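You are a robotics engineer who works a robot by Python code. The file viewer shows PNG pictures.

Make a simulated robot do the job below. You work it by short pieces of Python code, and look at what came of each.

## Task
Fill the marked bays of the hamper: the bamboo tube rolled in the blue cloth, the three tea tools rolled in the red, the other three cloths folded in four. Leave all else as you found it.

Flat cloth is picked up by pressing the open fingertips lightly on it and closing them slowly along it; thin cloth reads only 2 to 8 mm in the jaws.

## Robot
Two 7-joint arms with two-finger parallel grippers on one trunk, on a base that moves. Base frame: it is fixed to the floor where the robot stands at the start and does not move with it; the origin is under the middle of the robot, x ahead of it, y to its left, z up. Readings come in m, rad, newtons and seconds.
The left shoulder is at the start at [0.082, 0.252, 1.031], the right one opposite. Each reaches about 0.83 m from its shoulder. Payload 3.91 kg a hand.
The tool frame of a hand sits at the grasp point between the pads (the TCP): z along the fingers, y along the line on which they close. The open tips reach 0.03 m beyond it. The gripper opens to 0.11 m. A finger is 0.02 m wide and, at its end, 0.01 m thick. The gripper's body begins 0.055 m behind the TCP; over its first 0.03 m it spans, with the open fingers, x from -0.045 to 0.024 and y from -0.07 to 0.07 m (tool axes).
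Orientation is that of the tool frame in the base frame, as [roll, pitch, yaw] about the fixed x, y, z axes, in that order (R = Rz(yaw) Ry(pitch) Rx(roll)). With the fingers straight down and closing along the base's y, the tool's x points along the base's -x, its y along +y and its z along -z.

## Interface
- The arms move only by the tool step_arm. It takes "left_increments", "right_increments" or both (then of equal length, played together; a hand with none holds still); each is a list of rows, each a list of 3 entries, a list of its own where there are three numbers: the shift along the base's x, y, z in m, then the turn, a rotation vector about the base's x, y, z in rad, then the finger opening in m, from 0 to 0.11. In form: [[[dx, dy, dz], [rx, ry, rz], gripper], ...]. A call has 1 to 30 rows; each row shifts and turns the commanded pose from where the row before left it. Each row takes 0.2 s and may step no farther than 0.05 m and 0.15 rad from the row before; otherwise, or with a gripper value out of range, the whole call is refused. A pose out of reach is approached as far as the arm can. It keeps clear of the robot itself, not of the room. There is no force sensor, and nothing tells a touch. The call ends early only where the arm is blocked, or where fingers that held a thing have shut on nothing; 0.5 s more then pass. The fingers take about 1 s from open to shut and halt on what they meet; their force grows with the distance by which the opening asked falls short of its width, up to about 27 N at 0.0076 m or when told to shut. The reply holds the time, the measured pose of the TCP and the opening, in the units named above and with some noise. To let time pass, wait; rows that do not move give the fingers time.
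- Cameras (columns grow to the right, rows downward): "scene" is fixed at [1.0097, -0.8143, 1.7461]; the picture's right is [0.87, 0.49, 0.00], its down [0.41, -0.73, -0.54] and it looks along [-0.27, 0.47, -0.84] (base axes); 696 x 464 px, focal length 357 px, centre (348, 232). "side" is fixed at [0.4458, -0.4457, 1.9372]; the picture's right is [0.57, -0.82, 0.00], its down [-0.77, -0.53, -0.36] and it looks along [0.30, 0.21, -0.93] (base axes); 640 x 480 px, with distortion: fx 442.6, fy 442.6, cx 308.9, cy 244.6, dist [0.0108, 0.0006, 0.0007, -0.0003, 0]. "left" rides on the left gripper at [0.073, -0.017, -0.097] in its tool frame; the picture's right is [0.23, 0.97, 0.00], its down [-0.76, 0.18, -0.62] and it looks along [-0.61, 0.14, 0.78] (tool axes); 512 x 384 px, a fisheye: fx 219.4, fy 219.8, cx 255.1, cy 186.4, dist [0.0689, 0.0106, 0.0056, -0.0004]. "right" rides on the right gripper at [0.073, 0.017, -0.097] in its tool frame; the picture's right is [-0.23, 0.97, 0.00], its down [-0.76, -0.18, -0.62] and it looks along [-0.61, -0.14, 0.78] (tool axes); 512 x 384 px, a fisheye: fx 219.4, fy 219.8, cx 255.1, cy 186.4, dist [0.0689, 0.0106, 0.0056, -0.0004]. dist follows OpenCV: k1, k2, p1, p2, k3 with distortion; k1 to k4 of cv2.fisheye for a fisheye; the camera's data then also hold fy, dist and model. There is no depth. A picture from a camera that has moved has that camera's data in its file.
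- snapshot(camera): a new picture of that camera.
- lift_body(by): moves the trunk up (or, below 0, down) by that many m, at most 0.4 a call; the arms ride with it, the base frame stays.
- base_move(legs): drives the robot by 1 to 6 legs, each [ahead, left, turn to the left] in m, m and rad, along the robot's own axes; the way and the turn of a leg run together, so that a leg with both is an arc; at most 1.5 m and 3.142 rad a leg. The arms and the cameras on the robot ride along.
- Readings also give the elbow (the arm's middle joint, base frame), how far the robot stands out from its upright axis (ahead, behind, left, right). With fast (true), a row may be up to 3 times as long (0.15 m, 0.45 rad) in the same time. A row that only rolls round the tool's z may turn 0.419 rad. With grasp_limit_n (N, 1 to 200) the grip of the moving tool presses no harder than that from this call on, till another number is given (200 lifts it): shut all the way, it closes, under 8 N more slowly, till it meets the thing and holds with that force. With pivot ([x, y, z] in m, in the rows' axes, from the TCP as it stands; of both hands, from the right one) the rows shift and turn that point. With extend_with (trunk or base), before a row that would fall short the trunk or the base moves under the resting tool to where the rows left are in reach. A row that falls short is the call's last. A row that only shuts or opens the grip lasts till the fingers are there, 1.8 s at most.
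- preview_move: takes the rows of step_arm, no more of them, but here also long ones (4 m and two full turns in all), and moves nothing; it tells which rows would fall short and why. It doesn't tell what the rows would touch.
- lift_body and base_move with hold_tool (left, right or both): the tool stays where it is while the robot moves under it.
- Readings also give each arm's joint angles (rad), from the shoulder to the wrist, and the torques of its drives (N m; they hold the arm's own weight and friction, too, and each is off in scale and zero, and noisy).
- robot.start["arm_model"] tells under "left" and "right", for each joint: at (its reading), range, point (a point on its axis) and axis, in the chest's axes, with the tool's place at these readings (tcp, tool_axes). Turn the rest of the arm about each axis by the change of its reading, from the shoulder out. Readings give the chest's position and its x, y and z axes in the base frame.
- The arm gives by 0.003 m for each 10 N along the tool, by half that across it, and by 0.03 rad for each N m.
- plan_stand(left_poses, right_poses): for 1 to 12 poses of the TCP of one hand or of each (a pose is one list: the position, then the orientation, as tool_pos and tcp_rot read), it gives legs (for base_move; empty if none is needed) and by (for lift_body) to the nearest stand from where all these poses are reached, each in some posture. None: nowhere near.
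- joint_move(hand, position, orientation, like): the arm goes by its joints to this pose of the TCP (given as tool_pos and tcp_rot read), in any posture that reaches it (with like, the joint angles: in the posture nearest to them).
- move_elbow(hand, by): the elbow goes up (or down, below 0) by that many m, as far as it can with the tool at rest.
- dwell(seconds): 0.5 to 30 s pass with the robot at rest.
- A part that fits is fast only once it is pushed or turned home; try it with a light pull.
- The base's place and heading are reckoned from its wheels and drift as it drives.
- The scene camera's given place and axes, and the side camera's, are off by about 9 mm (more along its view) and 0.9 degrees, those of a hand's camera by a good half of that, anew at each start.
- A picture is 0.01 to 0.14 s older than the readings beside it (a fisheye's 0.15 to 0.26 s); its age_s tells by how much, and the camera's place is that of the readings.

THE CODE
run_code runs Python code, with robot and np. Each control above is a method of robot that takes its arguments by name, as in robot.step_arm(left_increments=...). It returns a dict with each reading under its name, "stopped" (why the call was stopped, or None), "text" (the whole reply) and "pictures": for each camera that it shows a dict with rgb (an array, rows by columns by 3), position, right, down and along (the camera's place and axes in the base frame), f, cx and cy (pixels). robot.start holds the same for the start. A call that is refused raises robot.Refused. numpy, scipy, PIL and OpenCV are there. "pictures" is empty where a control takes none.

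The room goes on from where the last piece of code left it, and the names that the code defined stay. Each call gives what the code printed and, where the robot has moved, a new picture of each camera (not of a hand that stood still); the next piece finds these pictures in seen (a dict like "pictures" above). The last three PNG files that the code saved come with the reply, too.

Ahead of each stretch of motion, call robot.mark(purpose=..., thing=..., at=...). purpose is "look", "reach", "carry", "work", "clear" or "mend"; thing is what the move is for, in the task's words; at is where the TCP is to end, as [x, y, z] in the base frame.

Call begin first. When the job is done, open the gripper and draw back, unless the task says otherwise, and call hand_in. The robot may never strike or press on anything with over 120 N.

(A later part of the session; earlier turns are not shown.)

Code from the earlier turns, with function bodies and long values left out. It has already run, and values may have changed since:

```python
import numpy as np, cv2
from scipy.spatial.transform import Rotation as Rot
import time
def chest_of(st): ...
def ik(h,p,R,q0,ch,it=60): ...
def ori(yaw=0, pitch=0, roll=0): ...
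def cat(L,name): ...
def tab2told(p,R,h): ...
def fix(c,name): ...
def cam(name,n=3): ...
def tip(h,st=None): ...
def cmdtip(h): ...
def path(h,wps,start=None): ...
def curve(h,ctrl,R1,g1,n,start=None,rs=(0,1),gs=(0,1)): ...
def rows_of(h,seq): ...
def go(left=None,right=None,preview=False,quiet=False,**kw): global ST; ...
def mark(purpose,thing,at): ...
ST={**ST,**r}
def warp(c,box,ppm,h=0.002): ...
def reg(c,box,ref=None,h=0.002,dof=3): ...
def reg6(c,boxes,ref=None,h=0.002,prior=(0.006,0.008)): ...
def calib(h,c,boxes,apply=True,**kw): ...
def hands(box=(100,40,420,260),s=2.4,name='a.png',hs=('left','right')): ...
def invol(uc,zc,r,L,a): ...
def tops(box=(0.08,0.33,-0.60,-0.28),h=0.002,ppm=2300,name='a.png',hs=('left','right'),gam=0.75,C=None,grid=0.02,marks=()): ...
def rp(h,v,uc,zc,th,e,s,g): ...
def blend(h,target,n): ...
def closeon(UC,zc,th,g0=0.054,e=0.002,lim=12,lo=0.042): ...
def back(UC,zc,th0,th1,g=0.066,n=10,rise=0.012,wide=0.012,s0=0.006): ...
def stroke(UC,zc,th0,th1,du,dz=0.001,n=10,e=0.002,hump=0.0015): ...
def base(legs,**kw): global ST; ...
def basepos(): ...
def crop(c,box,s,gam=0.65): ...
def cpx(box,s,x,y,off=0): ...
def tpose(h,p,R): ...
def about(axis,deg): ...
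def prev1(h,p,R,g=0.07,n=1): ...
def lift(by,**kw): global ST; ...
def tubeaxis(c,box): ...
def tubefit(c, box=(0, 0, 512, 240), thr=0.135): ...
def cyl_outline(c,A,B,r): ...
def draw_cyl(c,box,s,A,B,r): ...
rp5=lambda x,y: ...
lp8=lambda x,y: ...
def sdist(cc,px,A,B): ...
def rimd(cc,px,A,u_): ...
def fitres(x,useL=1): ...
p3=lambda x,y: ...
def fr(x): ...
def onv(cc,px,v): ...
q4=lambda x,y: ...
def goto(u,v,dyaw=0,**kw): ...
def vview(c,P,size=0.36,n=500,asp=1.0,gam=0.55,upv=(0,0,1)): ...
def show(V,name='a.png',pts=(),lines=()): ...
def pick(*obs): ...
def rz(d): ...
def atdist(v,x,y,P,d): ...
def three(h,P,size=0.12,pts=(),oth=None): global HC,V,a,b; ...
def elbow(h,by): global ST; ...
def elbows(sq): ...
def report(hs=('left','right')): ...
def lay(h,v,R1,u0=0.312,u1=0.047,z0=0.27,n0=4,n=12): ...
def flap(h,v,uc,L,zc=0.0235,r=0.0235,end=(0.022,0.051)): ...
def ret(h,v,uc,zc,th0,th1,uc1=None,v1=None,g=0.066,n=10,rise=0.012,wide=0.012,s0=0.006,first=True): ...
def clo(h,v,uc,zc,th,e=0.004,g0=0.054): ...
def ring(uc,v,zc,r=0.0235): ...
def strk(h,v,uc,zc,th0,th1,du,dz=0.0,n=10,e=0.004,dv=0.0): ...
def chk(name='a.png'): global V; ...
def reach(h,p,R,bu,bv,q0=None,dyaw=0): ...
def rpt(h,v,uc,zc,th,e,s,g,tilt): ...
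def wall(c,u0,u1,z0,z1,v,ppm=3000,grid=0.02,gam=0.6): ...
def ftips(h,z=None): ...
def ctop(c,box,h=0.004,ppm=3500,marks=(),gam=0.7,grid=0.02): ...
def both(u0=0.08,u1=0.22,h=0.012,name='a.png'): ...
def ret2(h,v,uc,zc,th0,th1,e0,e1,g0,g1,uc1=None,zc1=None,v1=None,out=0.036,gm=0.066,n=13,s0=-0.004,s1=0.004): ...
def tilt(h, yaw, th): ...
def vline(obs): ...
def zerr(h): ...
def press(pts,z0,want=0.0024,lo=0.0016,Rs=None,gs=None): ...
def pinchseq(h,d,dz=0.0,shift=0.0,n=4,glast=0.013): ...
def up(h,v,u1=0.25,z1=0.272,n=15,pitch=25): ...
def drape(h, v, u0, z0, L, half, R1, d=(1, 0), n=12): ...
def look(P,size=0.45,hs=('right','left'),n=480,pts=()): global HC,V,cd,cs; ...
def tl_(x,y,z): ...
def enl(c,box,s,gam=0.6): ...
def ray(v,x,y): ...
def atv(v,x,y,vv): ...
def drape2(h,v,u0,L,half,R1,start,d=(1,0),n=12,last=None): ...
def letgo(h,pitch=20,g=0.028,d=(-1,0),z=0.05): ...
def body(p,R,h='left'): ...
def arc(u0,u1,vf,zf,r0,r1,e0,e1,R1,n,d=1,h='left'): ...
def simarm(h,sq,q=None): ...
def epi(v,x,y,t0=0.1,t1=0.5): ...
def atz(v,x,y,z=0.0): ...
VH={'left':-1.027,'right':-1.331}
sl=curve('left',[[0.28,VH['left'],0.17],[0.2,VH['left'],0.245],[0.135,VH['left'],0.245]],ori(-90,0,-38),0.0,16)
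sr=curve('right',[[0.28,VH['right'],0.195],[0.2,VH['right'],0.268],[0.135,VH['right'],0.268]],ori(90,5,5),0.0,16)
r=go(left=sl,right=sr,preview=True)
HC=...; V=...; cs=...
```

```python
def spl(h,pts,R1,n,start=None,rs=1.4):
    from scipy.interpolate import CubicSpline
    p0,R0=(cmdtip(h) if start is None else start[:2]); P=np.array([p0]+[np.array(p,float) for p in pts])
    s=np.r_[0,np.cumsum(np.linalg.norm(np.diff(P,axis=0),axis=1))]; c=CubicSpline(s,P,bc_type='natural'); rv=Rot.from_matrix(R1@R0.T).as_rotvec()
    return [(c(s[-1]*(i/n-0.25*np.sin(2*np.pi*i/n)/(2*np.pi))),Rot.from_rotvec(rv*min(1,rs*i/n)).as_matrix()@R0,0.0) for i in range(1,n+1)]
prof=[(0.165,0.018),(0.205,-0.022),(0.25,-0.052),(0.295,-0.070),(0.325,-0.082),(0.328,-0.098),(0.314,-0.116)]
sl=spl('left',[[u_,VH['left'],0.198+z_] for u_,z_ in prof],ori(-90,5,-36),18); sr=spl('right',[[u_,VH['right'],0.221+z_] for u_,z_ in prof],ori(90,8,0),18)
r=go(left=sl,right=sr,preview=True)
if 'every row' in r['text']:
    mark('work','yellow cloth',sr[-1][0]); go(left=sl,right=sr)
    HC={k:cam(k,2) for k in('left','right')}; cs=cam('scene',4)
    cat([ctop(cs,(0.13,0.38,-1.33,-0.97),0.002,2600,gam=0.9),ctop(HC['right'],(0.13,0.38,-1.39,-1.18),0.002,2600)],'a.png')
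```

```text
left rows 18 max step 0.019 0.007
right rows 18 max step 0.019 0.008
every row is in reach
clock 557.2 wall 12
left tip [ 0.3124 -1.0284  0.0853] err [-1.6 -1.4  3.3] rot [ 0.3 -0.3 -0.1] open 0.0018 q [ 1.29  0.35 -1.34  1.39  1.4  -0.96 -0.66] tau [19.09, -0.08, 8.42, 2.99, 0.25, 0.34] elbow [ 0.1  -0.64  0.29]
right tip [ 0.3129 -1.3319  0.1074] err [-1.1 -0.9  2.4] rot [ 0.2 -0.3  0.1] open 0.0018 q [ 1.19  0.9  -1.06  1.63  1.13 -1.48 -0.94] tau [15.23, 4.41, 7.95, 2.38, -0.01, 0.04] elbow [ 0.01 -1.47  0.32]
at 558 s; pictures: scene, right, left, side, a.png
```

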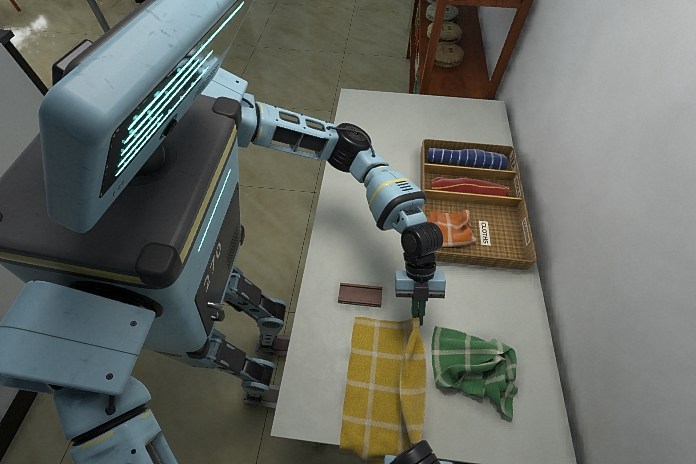

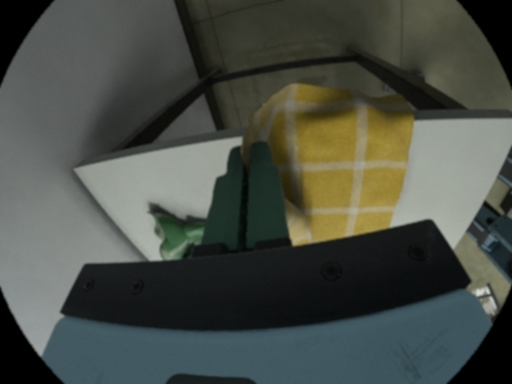

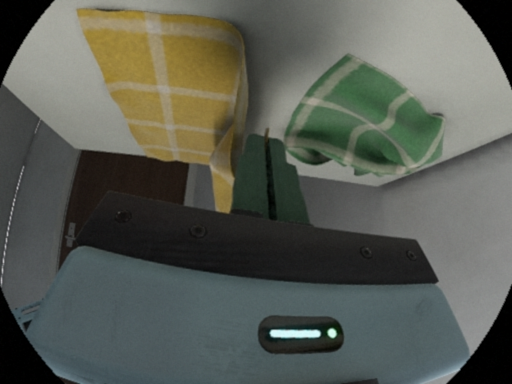

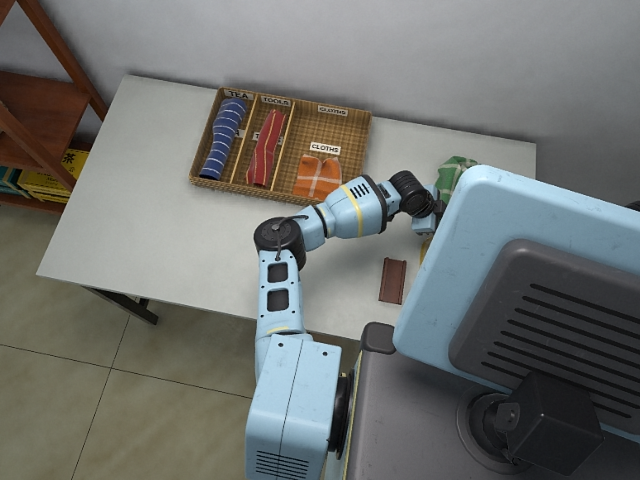

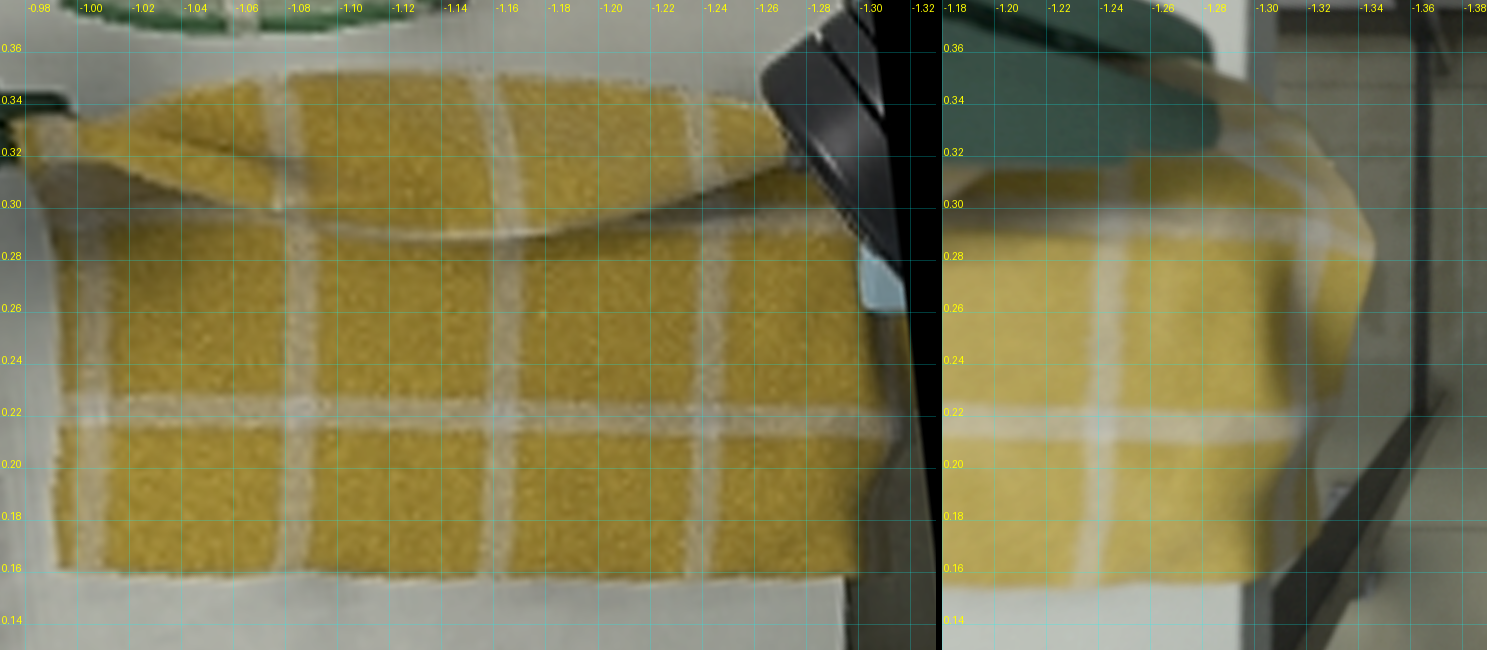

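```python
sl=curve('left',[[0.27,-1.022,0.075],[0.21,-1.016,0.05],[0.172,-1.015,0.014]],ori(-90,15,-32),0.0,12)
sr=curve('right',[[0.27,-1.327,0.095],[0.215,-1.321,0.06],[0.181,-1.32,0.006]],ori(90,20,0),0.0,12)
r=go(left=sl,right=sr,preview=True); print(body(sl[-1][0],sl[-1][1])[:,2].min())
if 'every row' in r['text']:
    mark('work','yellow cloth',sr[-1][0]); go(left=sl,right=sr)
    HC={k:cam(k,2) for k in('left','right')}; cs=cam('scene',4)
    cat([ctop(cs,(0.11,0.33,-1.33,-0.97),0.004,2600,gam=0.9),ctop(HC['right'],(0.11,0.33,-1.39,-1.18),0.004,2600)],'a.png')
```

```text
left rows 12 max step 0.018 0.016
right rows 12 max step 0.019 0.017
every row is in reach
0.04708933580556374
clock 560.7 wall 11
left tip [ 0.1703 -1.0157  0.0164] err [-1.7 -0.7  2.4] rot [ 0.3 -0.1  0.2] open 0.0018 q [ 1.05  0.52 -1.5   1.93  0.64 -0.94 -0.  ] tau [13.49, 0.96, 8.31, 4.91, -0.27, 0.33] elbow [ 0.03 -0.58  0.24]
right tip [ 0.1792 -1.3201  0.0072] err [-1.8 -0.1  1.2] rot [ 0.2 -0.1  0.1] open 0.0018 q [ 0.78  1.16 -1.18  2.1   0.64 -1.1  -0.51] tau [9.52, 8.48, 6.89, 4.16, -0.18, 0.02] elbow [-0.09 -1.52  0.31]
at 561 s; pictures: scene, right, left, side, a.png
```

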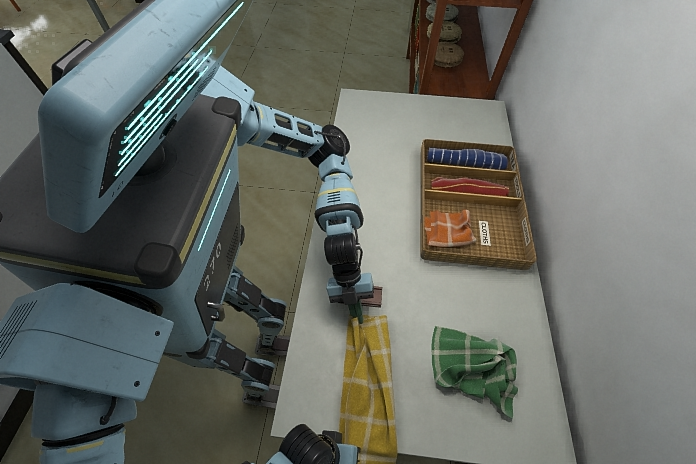

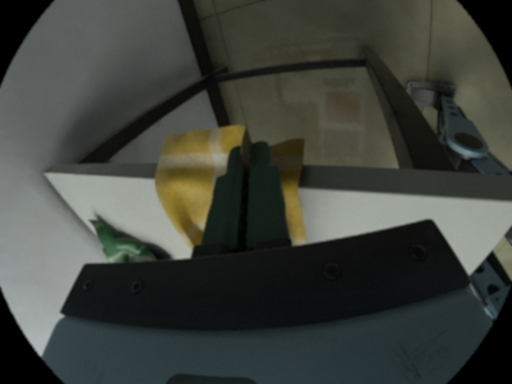

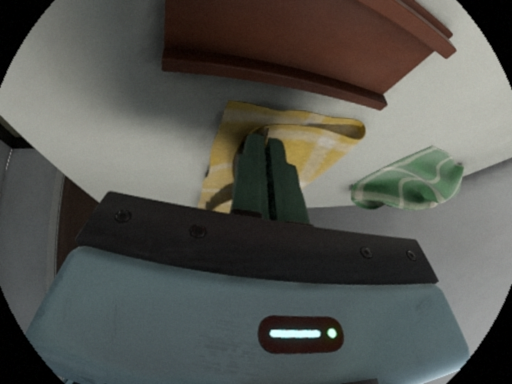

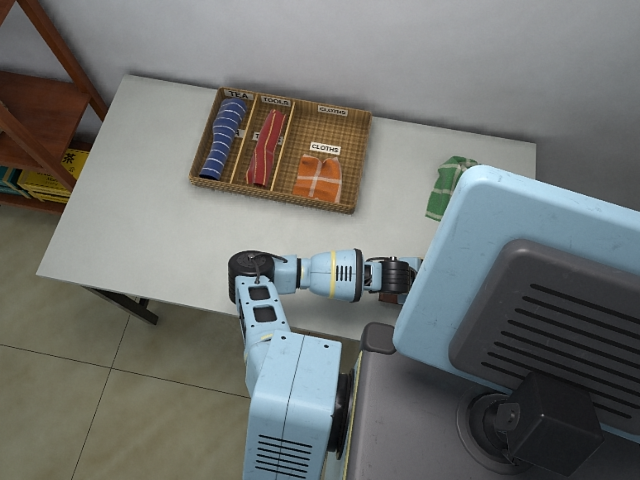

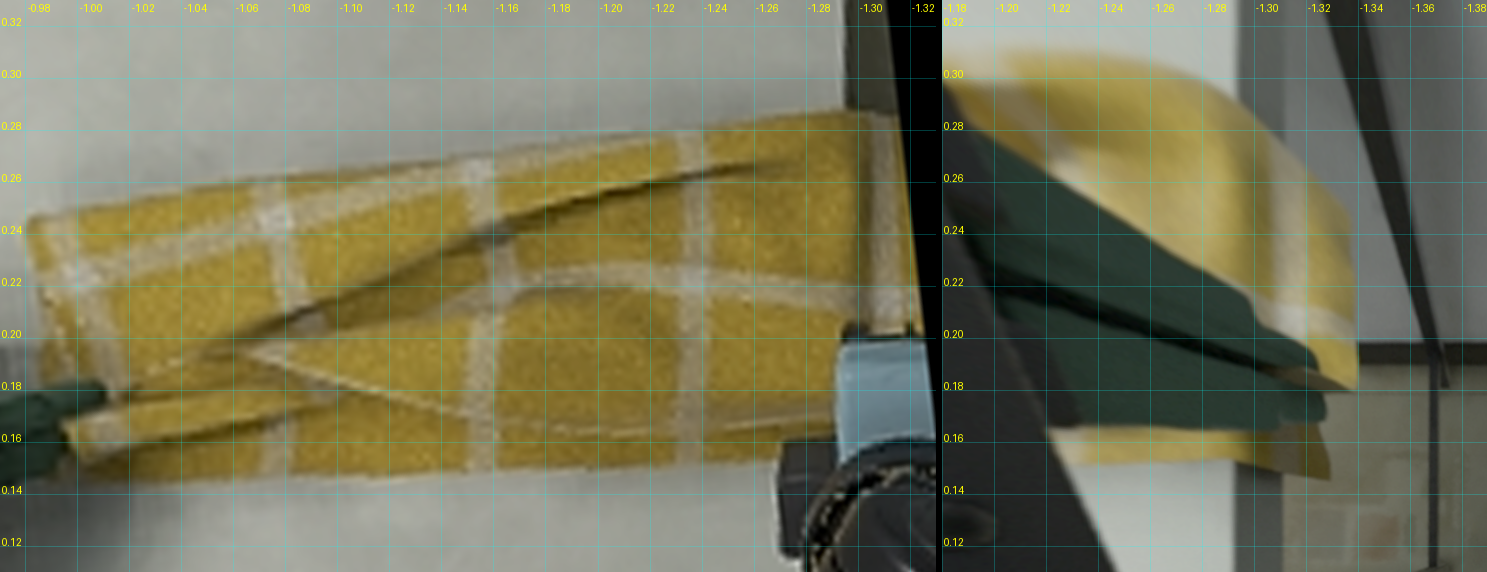

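```python
sl=path('left',[([0.186,-1.013,0.018],None,0.0,2)]); sr=path('right',[([0.174,-1.32,0.005],None,0.0,2)])
def letgo2(h,st,pitch=20,g=0.028,d=(-1,0),z=0.05):
    p,R,_=st; d=np.array([d[0],d[1],0.]); a=np.radians(pitch)
    p1=p+d*(g/2*np.cos(a))+[0,0,g/2*np.sin(a)]
    return path(h,[(p1,None,g,3),(p1+d*0.006-R[:,2]*0.02,None,g,1),(p1+d*0.010-R[:,2]*z,None,g,1)],start=st)
sl+=path('left',[(None,None,0.02,3),(sl[-1][0]-sl[-1][1][:,2]*0.025,None,0.022,1),(sl[-1][0]-sl[-1][1][:,2]*0.06,None,0.024,1)],start=sl[-1])
sr+=letgo2('right',sr[-1])
sl+=curve('left',[[0.19,-0.94,0.13],[0.2,-0.84,0.19]],ori(-90,10,-35),0.036,7,start=sl[-1])
sr+=curve('right',[[0.15,-1.36,0.085],[0.165,-1.385,0.075]],rz(-10)@ori(60,5,30),0.045,7,start=sr[-1])
for h,s_ in(('left',sl),('right',sr)): q,e,lo,el=simarm(h,s_); print(h,q.round(2),e,lo,el.round(2))
r=go(left=sl,right=sr,preview=True)
if 'every row' in r['text']:
    mark('clear','yellow cloth',sr[-1][0]); go(left=sl,right=sr)
    HC={k:cam(k,3) for k in('left','right')}; cs=cam('scene',4)
    cat([ctop(cs,(0.11,0.33,-1.33,-0.97),0.004,2600,gam=0.9)],'b.png')
    V=[vview(HC['right'],[0.22,-1.30,0.0],0.2,900,0.75,gam=0.6)]; show(V,'a.png')
```

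```text
left [ 1.36  1.09 -1.31  2.16  1.51 -0.97 -0.52] 0.0001406189199304224 0.23942080320156034 [-0.03 -0.44  0.37]
right [ 0.78  1.47 -1.06  1.87  1.85 -0.81 -0.72] 3.894325795470368e-05 0.31091516437725764 [-0.14 -1.56  0.4 ]
left rows 14 max step 0.037 0.015
right rows 14 max step 0.032 0.136
every row is in reach
clock 563.9 wall 10
left tip [ 0.1981 -0.8402  0.1933] err [-1.9 -0.2  3.3] rot [-0.  -0.2  0. ] open 0.0348 q [ 1.32  1.09 -1.25  2.17  1.49 -0.99 -0.51] tau [12.61, 4.05, 8.73, 1.27, 0.09, 0.45] elbow [-0.03 -0.44  0.37]
right tip [ 0.1637 -1.3849  0.0772] err [-1.3  0.1  2.2] rot [ 0.  -0.3 -0.3] open 0.0453 q [ 0.76  1.48 -1.03  1.88  1.85 -0.81 -0.72] tau [7.42, 12.1, 7.67, 1.97, 0.27, 0.28] elbow [-0.14 -1.56  0.4 ]
at 564 s; pictures: scene, right, left, side, b.png, a.png
```

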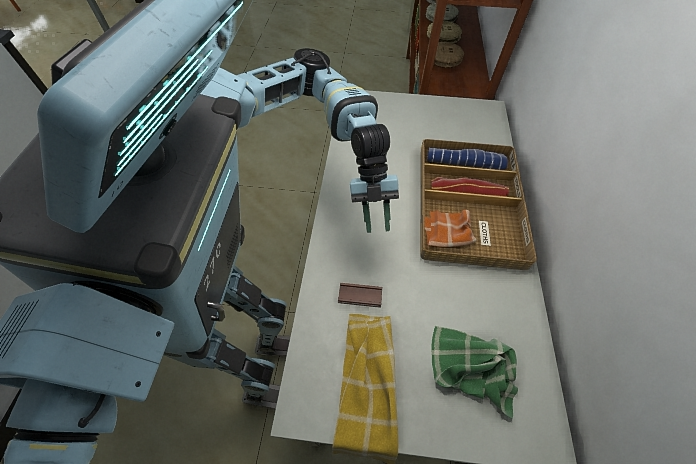

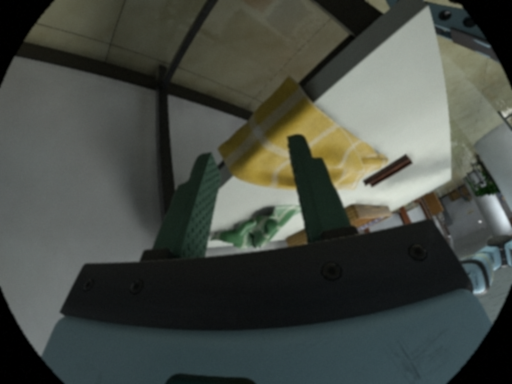

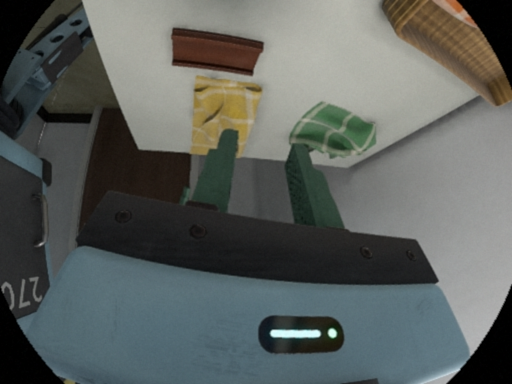

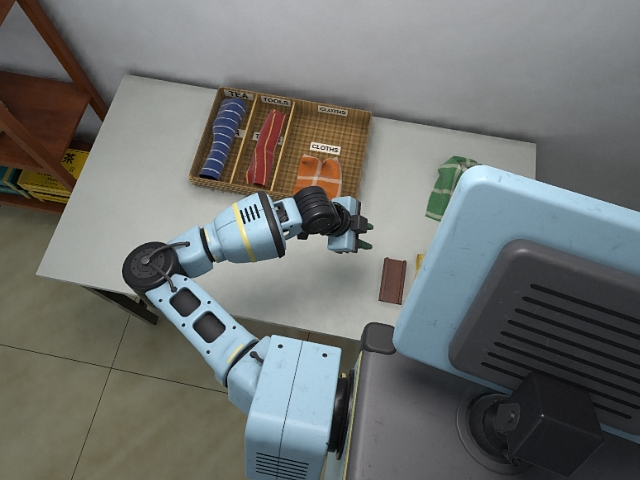

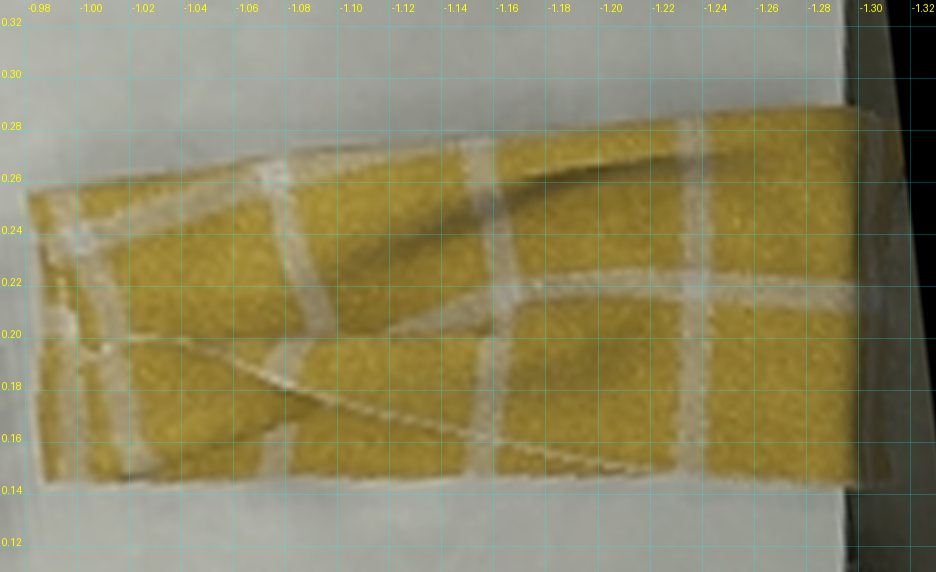

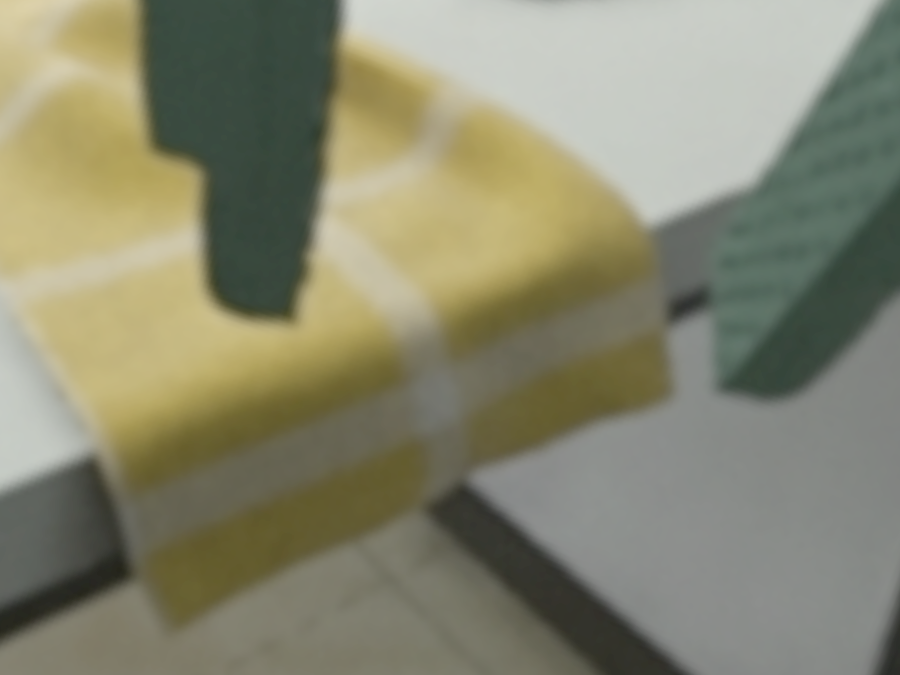

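```python
VA=V[0]
Rg=rz(-28)@ori(0,0,85); pre=np.array([0.195,-1.348,-0.015])
sr=curve('right',[[0.17,-1.40,0.02],pre],Rg,0.07,11)
q,e,lo,el=simarm('right',sr); print(q.round(2),e,lo,el.round(2)); r=go(right=sr,preview=True)
if 'every row' in r['text']:
    mark('reach','yellow cloth',[0.215,-1.305,0.0]); go(right=sr)
    HC={k:cam(k,4) for k in('right',)}
    V=[vview(HC['right'],[0.21,-1.31,-0.015],0.16,800,0.8,gam=0.6),vview(VA,[0.21,-1.31,-0.01],0.17,700,0.9,gam=1.0)]
    show(V,'a.png',lines=[[[0.08,-1.296,0],[0.36,-1.296,0]]])
```

```text
[ 0.36  0.85 -0.66  0.97  2.85 -1.24 -0.73] 4.586507394045411e-05 0.2124844214606736 [-0.13 -1.47  0.21]
right rows 11 max step 0.015 0.142
every row is in reach
clock 566.6 wall 2
right tip [ 0.1936 -1.3491 -0.0129] err [-1.4 -1.1  2.1] rot [-0.   0.2 -0.2] open 0.0704 q [ 0.26  0.77 -0.38  0.99  2.61 -1.28 -0.61] tau [6.89, 11.16, 4.9, 3.53, 0.72, -0.67] elbow [-0.15 -1.45  0.19]
at 567 s; pictures: scene, right, side, a.png
```

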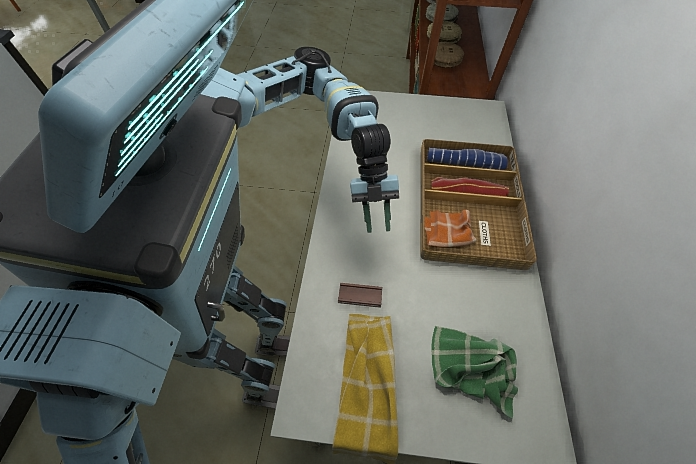

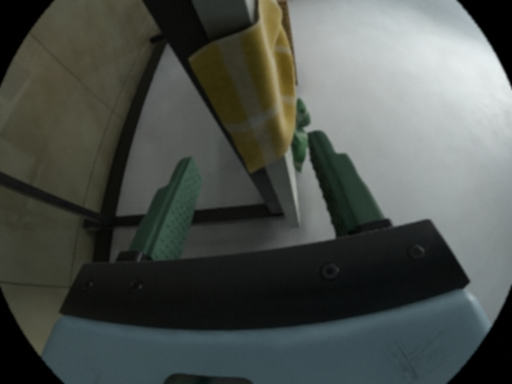

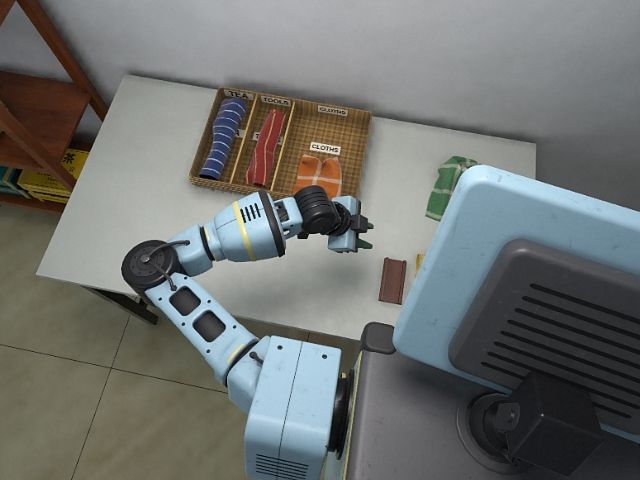

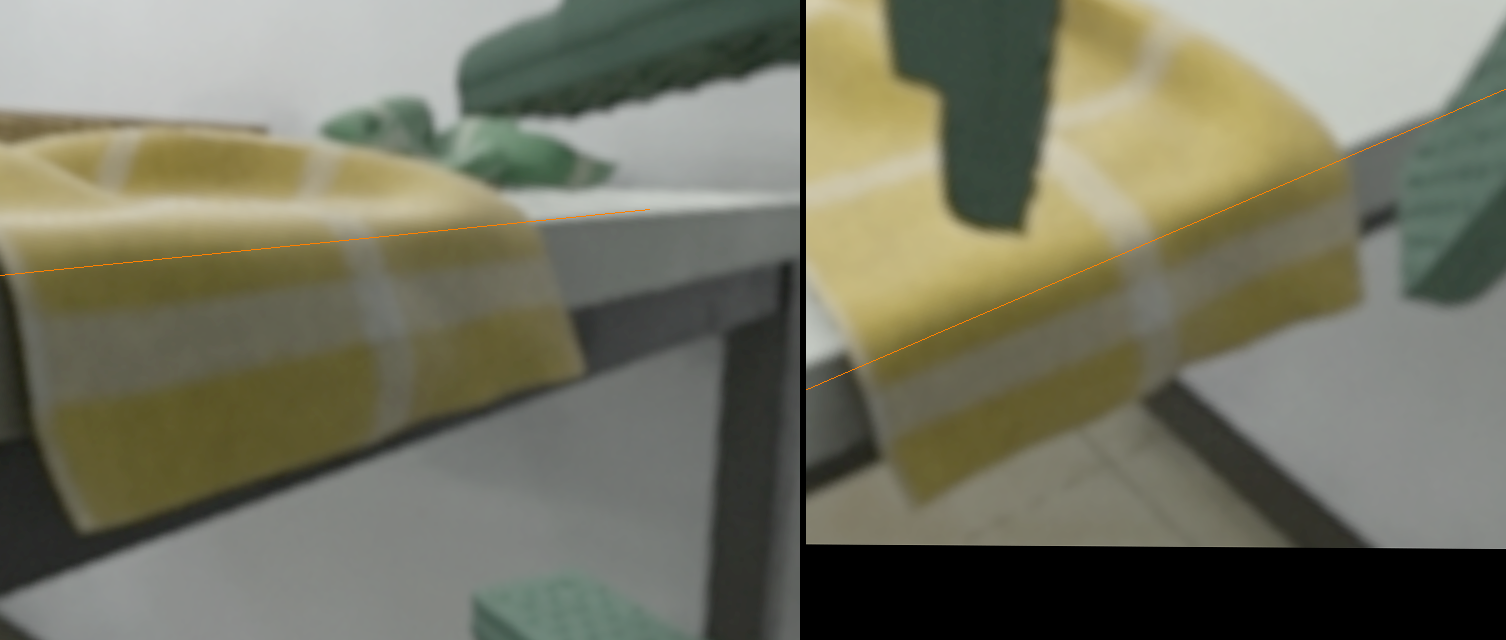

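```python
a1=pick((V[0],82,535),(V[1],920,508)); a2=pick((V[0],585,373),(V[1],1364,298)); a3=pick((V[0],394,432),(V[1],1160,392)); a4=pick((V[0],378,310),(V[1],1150,300))
print('top edge',[atz(V[1],x,y,0).round(4) for x,y in[(815,368),(1420,118)]])
for nm,(x,y) in dict(slab_bottom=(700,283),frame_bottom=(700,338),slab_b2=(5,440),frame_b2=(5,593)).items():
    print(nm,[atv(V[0],x,y,vv).round(3) for vv in(-1.296,-1.28,-1.26)])
print([atv(V[1],x,y,-1.296).round(3) for x,y in[(815,470),(1385,205),(815,490),(1385,225)]])
V2=[vview(HC['right'],[0.14,-1.305,-0.015],0.06,700,1.0,gam=0.5),vview(VA,[0.14,-1.305,-0.015],0.07,700,1.0,gam=0.8)]; show(V2,'a.png')
```

```text
[ 0.1439 -1.3033 -0.0401] [0.0013 0.0013]
[ 0.2867 -1.3113 -0.04  ] [0.0006 0.0006]
[ 0.2143 -1.3056 -0.0405] [0.0005 0.0005]
[ 0.2165 -1.2989 -0.0152] [0.0002 0.0002]
top edge [array([ 0.133 , -1.2906,  0.    ]), array([ 0.3223, -1.2926,  0.    ])]
slab_bottom [array([ 0.41 , -1.296, -0.03 ]), array([ 0.454, -1.28 , -0.036]), array([ 0.508, -1.26 , -0.044])]
frame_bottom [array([ 0.414, -1.296, -0.052]), array([ 0.458, -1.28 , -0.061]), array([ 0.512, -1.26 , -0.073])]
slab_b2 [array([ 0.135, -1.296, -0.024]), array([ 0.143, -1.28 , -0.029]), array([ 0.153, -1.26 , -0.036])]
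frame_b2 [array([ 0.134, -1.296, -0.048]), array([ 0.141, -1.28 , -0.056]), array([ 0.15 , -1.26 , -0.066])]
[array([ 0.126, -1.296, -0.022]), array([ 0.308, -1.296, -0.023]), array([ 0.125, -1.296, -0.028]), array([ 0.31 , -1.296, -0.031])]
at 567 s; pictures: a.png
```

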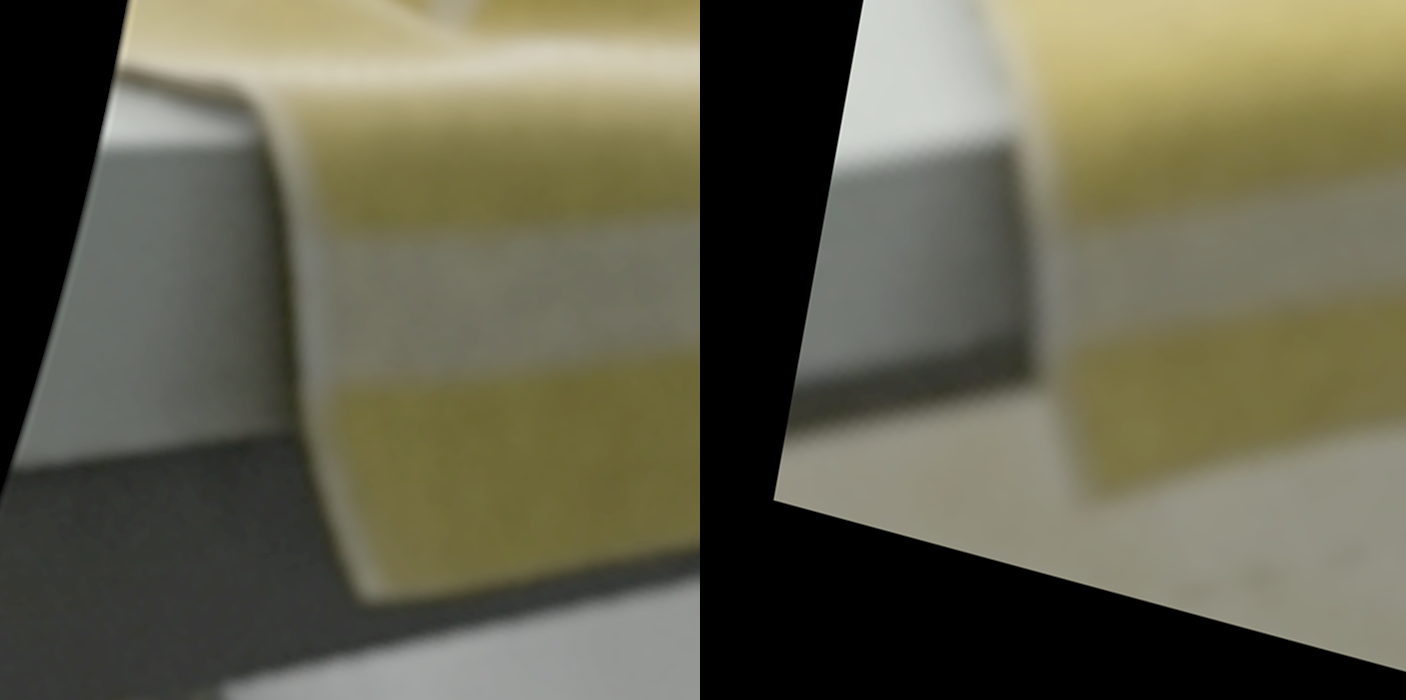

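```python
Rg=rz(-28)@ori(0,0,90); ofs=cmdtip('right')[0]-tip('right')[0]
def Fp(v_,zf,zu=0.022,u_=0.218): return (np.array([u_,v_,(zf+zu)/2])+ofs,Rg,zu-zf)
w=[(*Fp(-1.325,-0.050,u_=0.203),2),(*Fp(-1.285,-0.049),3),(*Fp(-1.285,-0.038),2),(*Fp(-1.293,-0.033),1),(*Fp(-1.303,-0.028),2),(*Fp(-1.308,-0.018),2),(*Fp(-1.311,-0.006,0.02),2)]
sr=path('right',w); q,e,lo,el=simarm('right',sr); print(q.round(2),e,lo); r=go(right=sr,preview=True)
if 'every row' in r['text']:
    go(right=sr[:5]); c1_=cam('right',2)
    go(right=sr[5:]); c2_=cam('right',3)
    V=[vview(c_,[0.21,-1.31,-0.015],0.14,750,0.8,gam=0.6) for c_ in(c1_,c2_)]; show(V,'a.png')
```

```text
[ 0.31  0.7  -0.38  1.02  2.61 -1.26 -0.6 ] 8.257536137605148e-05 0.1703258259936331
right rows 14 max step 0.014 0.044
every row is in reach
clock 567.9 wall 1
right tip [ 0.2185 -1.2838 -0.0139] err [-0.9  0.1  1.7] rot [-0.2 -0.  -0.4] open 0.0704 q [ 0.28  0.56 -0.22  1.    2.4  -1.28 -0.55] tau [7.4, 8.73, 3.77, 5.17, 0.84, -0.51] elbow [-0.14 -1.4   0.16]
clock 570.1 wall 6
right tip [ 0.2178 -1.3107  0.0073] err [-1.6 -0.8  2.5] rot [-0.3  0.  -0.4] open 0.0264 q [ 0.26  0.62 -0.18  1.04  2.42 -1.3  -0.5 ] tau [7.4, 9.95, 4.43, 5.28, 0.86, -0.47] elbow [-0.15 -1.42  0.17]
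at 570 s; pictures: scene, right, side, a.png
```

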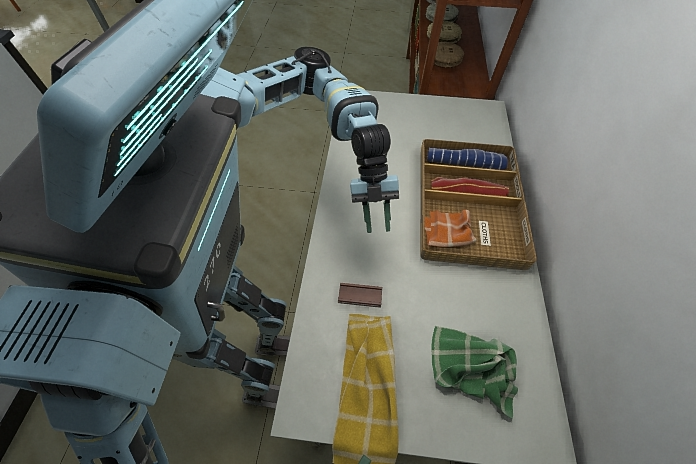

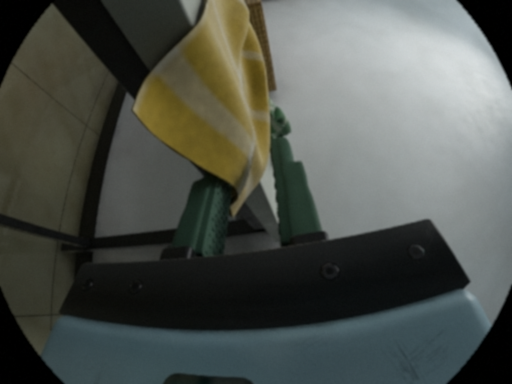

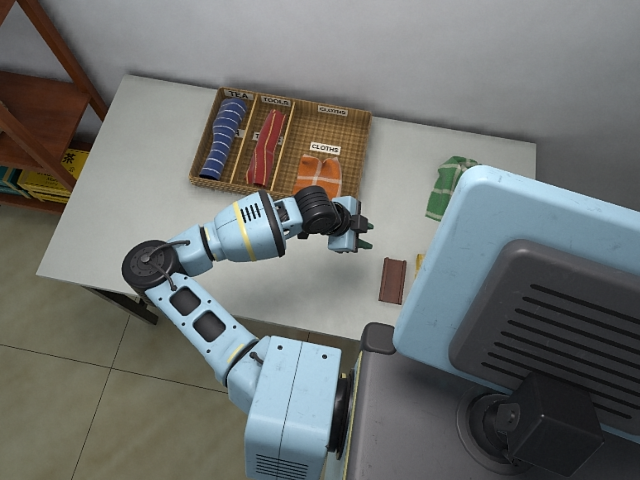

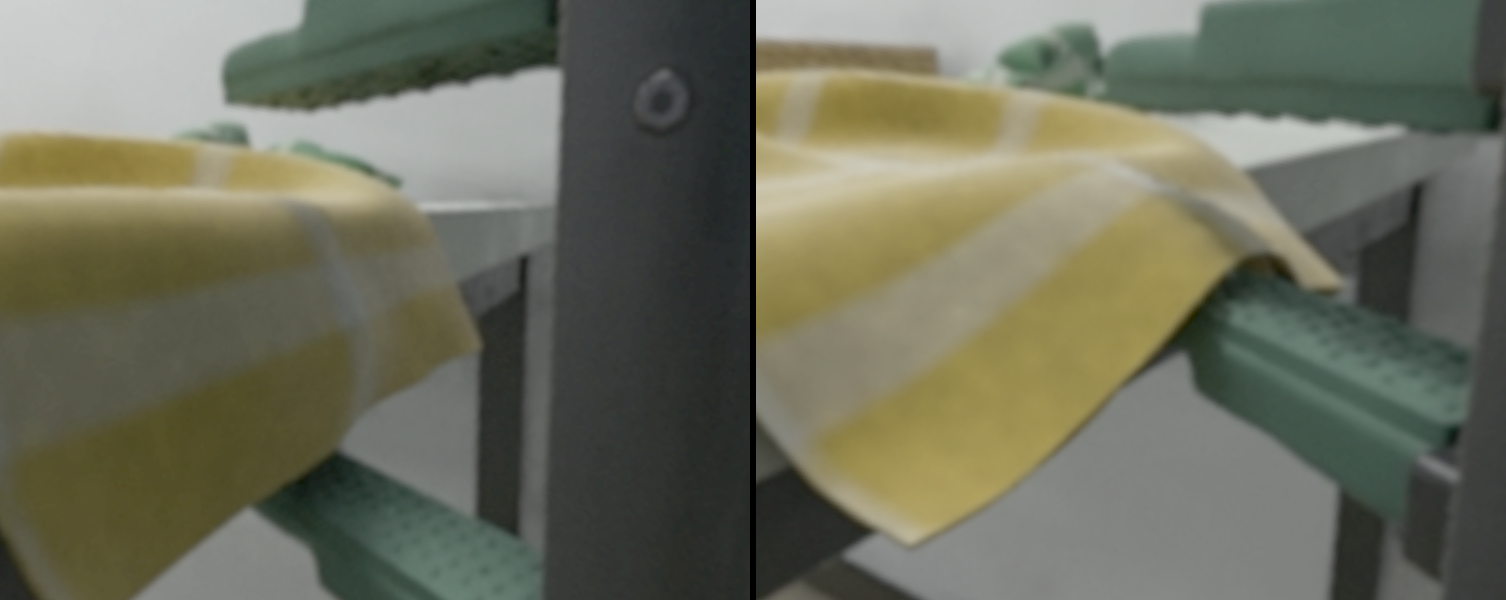

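```python
pz=np.array([0.218,-1.311,0.0])+ofs
go(right=path('right',[(pz+[0,0,0.003],None,0.01,2),(pz+[0,0,0.0005],None,0.0,1),(pz,None,0.0,2)]))
c2_=cam('right',4)
V=[vview(c2_,[0.20,-1.32,-0.01],0.09,900,0.8,gam=0.5)]; show(V,'a.png')
```

```text
clock 571.2 wall 4
right tip [ 2.1800e-01 -1.3107e+00  1.0000e-04] err [-1.4 -0.8  2.3] rot [-0.3  0.  -0.4] open 0.0024 q [ 0.27  0.6  -0.18  1.    2.42 -1.32 -0.52] tau [8.17, 9.22, 4.07, 4.85, 0.81, -0.58] elbow [-0.14 -1.41  0.16]
at 571 s; pictures: scene, right, side, a.png
```

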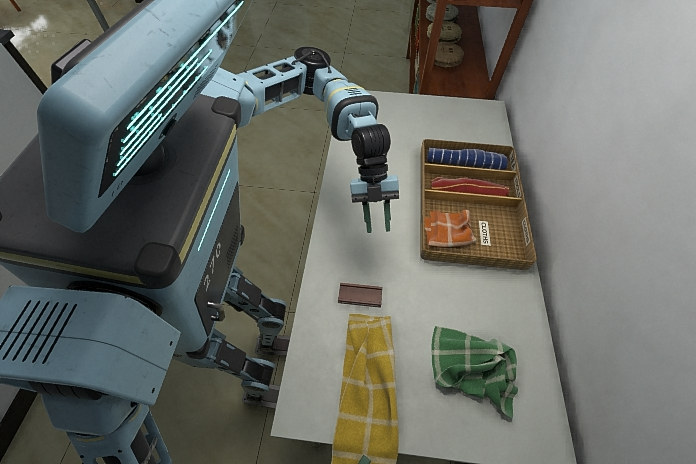

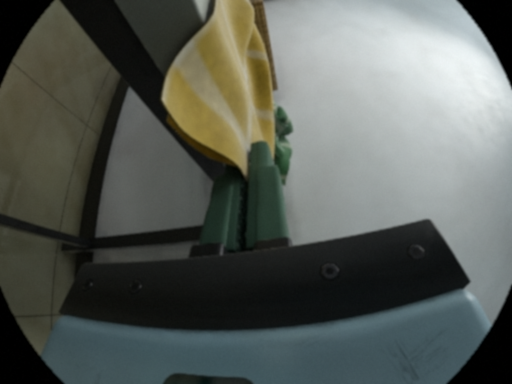

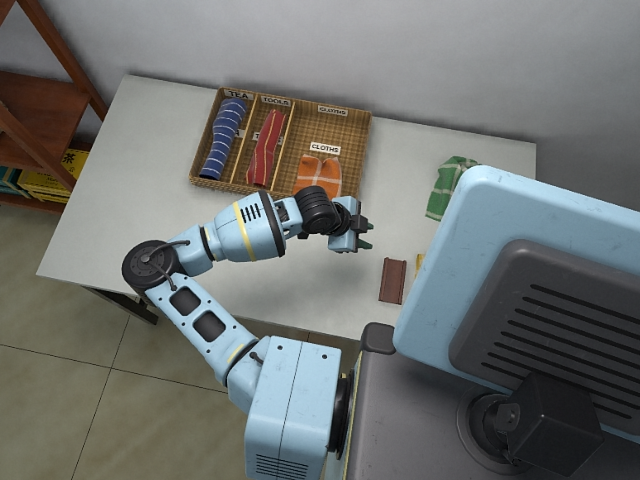

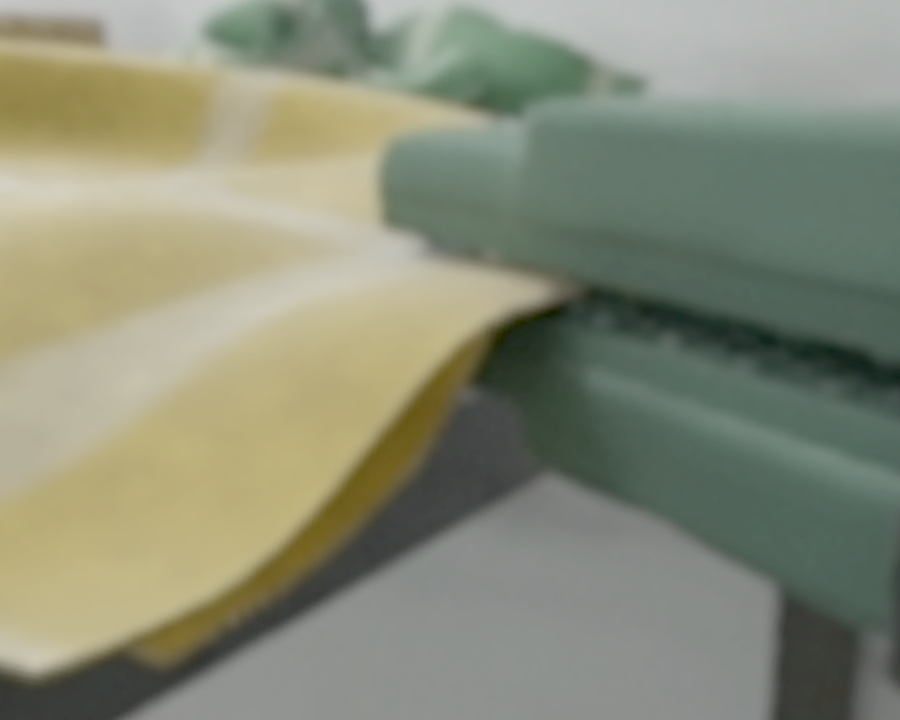

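```python
bp=basepos(); print(bp)
poses=[([0.572,-0.762,0.39],ori(0,38,10)),([0.572,-0.762,0.33],ori(0,32,10)),([0.572,-0.59,0.16],ori(0,30,10)),([0.572,-0.74,0.03],ori(0,30,25))]
q0=np.array([1.8,0.5,-0.9,1.2,1.5,-1.6,0.6])
ch=chest_of(ST)
for bu_,bv_ in[(-0.16,-0.48),(-0.16,-0.55)]:
    for p_,R_ in poses:
        pr_=np.array(p_)-[bu_-bp[0],bv_-bp[1],0]
        pw,Rw=tab2told(pr_-0.03*R_[:,2],R_,'right'); q,e,pp=ik('right',pw,Rw,q0,ch,150)
        q2,e2,el2=reach('right',p_,R_,bu_,bv_,np.array([2.3,0.5,-1.1,1.2,1.4,-1.6,0.6]))
        print(bv_,p_,'high',q.round(2),'%.3f'%e,'| low',q2.round(2),'%.3f'%e2)
```

```text
[-0.20964617 -0.99927185 -0.00132756]
-0.48 [0.572, -0.762, 0.39] high [ 1.74  0.56 -1.04  1.07  1.13 -1.32  0.48] 0.000 | low [ 2.54  0.46 -1.1   0.92  1.29 -1.62  0.48] 0.000
-0.48 [0.572, -0.762, 0.33] high [ 1.68  0.53 -1.05  0.98  1.17 -1.31  0.42] 0.000 | low [ 2.45  0.49 -1.11  0.98  1.32 -1.63  0.5 ] 0.000
-0.48 [0.572, -0.59, 0.16] high [ 1.48  0.2  -1.2   0.84  0.98 -1.06  0.67] 0.000 | low [ 2.18  0.33 -1.24  1.24  1.17 -1.44  0.91] 0.000
-0.48 [0.572, -0.74, 0.03] high [ 1.34  0.21 -0.86  0.19  1.49 -0.79 -0.28] 0.003 | low [ 1.81  0.72 -1.09  1.36  1.32 -1.08  0.65] 0.000
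-0.55 [0.572, -0.762, 0.39] high [ 1.76  0.46 -1.09  1.09  1.09 -1.32  0.61] 0.000 | low [ 2.55  0.35 -1.12  0.92  1.27 -1.61  0.6 ] 0.000
-0.55 [0.572, -0.762, 0.33] high [ 1.7   0.43 -1.1   1.01  1.12 -1.32  0.55] 0.000 | low [ 2.46  0.38 -1.13  0.98  1.3  -1.62  0.62] 0.000
-0.55 [0.572, -0.59, 0.16] high [ 1.52  0.01 -1.24  0.66  0.96 -1.03  0.7 ] 0.000 | low [ 2.21  0.15 -1.27  1.11  1.15 -1.42  0.97] 0.000
-0.55 [0.572, -0.74, 0.03] high [ 1.3   0.18 -0.95  0.38  1.37 -0.75  0.  ] 0.000 | low [ 1.84  0.61 -1.14  1.39  1.22 -1.09  0.81] 0.000
at 571 s; pictures: none, as the robot has not moved
```

```python
sr=curve('right',[[0.218,-1.305,0.07],[0.23,-1.20,0.22],[0.26,-1.25,0.405]],ori(0,30,12),0.0,22,rs=(0.05,1))
q,e,lo,el=simarm('right',sr); print(q.round(2),e,lo); r=go(right=sr,preview=True)
if 'every row' in r['text']:
    mark('carry','yellow cloth',[0.572,-0.74,0.03]); go(right=sr)
    lift(-0.2,hold_tool='both'); report(); time.sleep(1)
    cs=cam('scene',2); HC={k:cam(k,2) for k in('left','right')}
    P=[0.26,-1.25,0.24]
    V=[vview(HC['left'],P,0.3,480,1.5),vview(cs,P,0.3,480,1.5,gam=0.7),vview(HC['right'],P,0.25,480,1.5)]; show(V,'a.png')
```

```text
[ 1.49  0.93 -0.69  2.13  1.36 -1.79  1.06] 0.00015533610779015392 0.16711430825657736
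right rows 22 max step 0.027 0.065
every row is in reach
clock 576.2 wall 17
right tip [ 0.2582 -1.251   0.4068] err [-1.8 -1.   1.8] rot [-0.2 -0.2 -0.5] open 0.0024 q [ 1.51  0.94 -0.7   2.14  1.36 -1.78  1.08] tau [13.45, 1.32, 6.82, -0.4, -0.2, 0.29] elbow [ 0.02 -1.49  0.4 ]
lift  None clock 579.9 chest [0.5736, -0.613, 1.0409] [[0.7605, 0.3275, -0.5607], [-0.3955, 0.9185, 0.0], [0.515, 0.2218, 0.828]] [-0.292, 0.222] [0.47, 0.32, 0.61, 0.56]
left tip [ 0.199  -0.8411  0.1938] err [0. 0. 0.] rot [0. 0. 0.] open 0.0348 q [ 2.02  1.06 -0.87  2.3   1.91 -1.41 -0.23] tau [11.65, 3.09, 6.88, -1.79, -0.17, 0.62] elbow [ 0.05 -0.44  0.22]
right tip [ 0.2581 -1.2507  0.4078] err [0. 0. 0.] rot [0. 0. 0.] open 0.0024 q [ 2.62  0.84 -0.92  1.78  1.77 -2.01  1.11] tau [11.18, -2.94, 5.09, -2.01, -0.34, 0.46] elbow [ 0.08 -1.46  0.35]
at 580 s; pictures: scene, right, side, a.png
```

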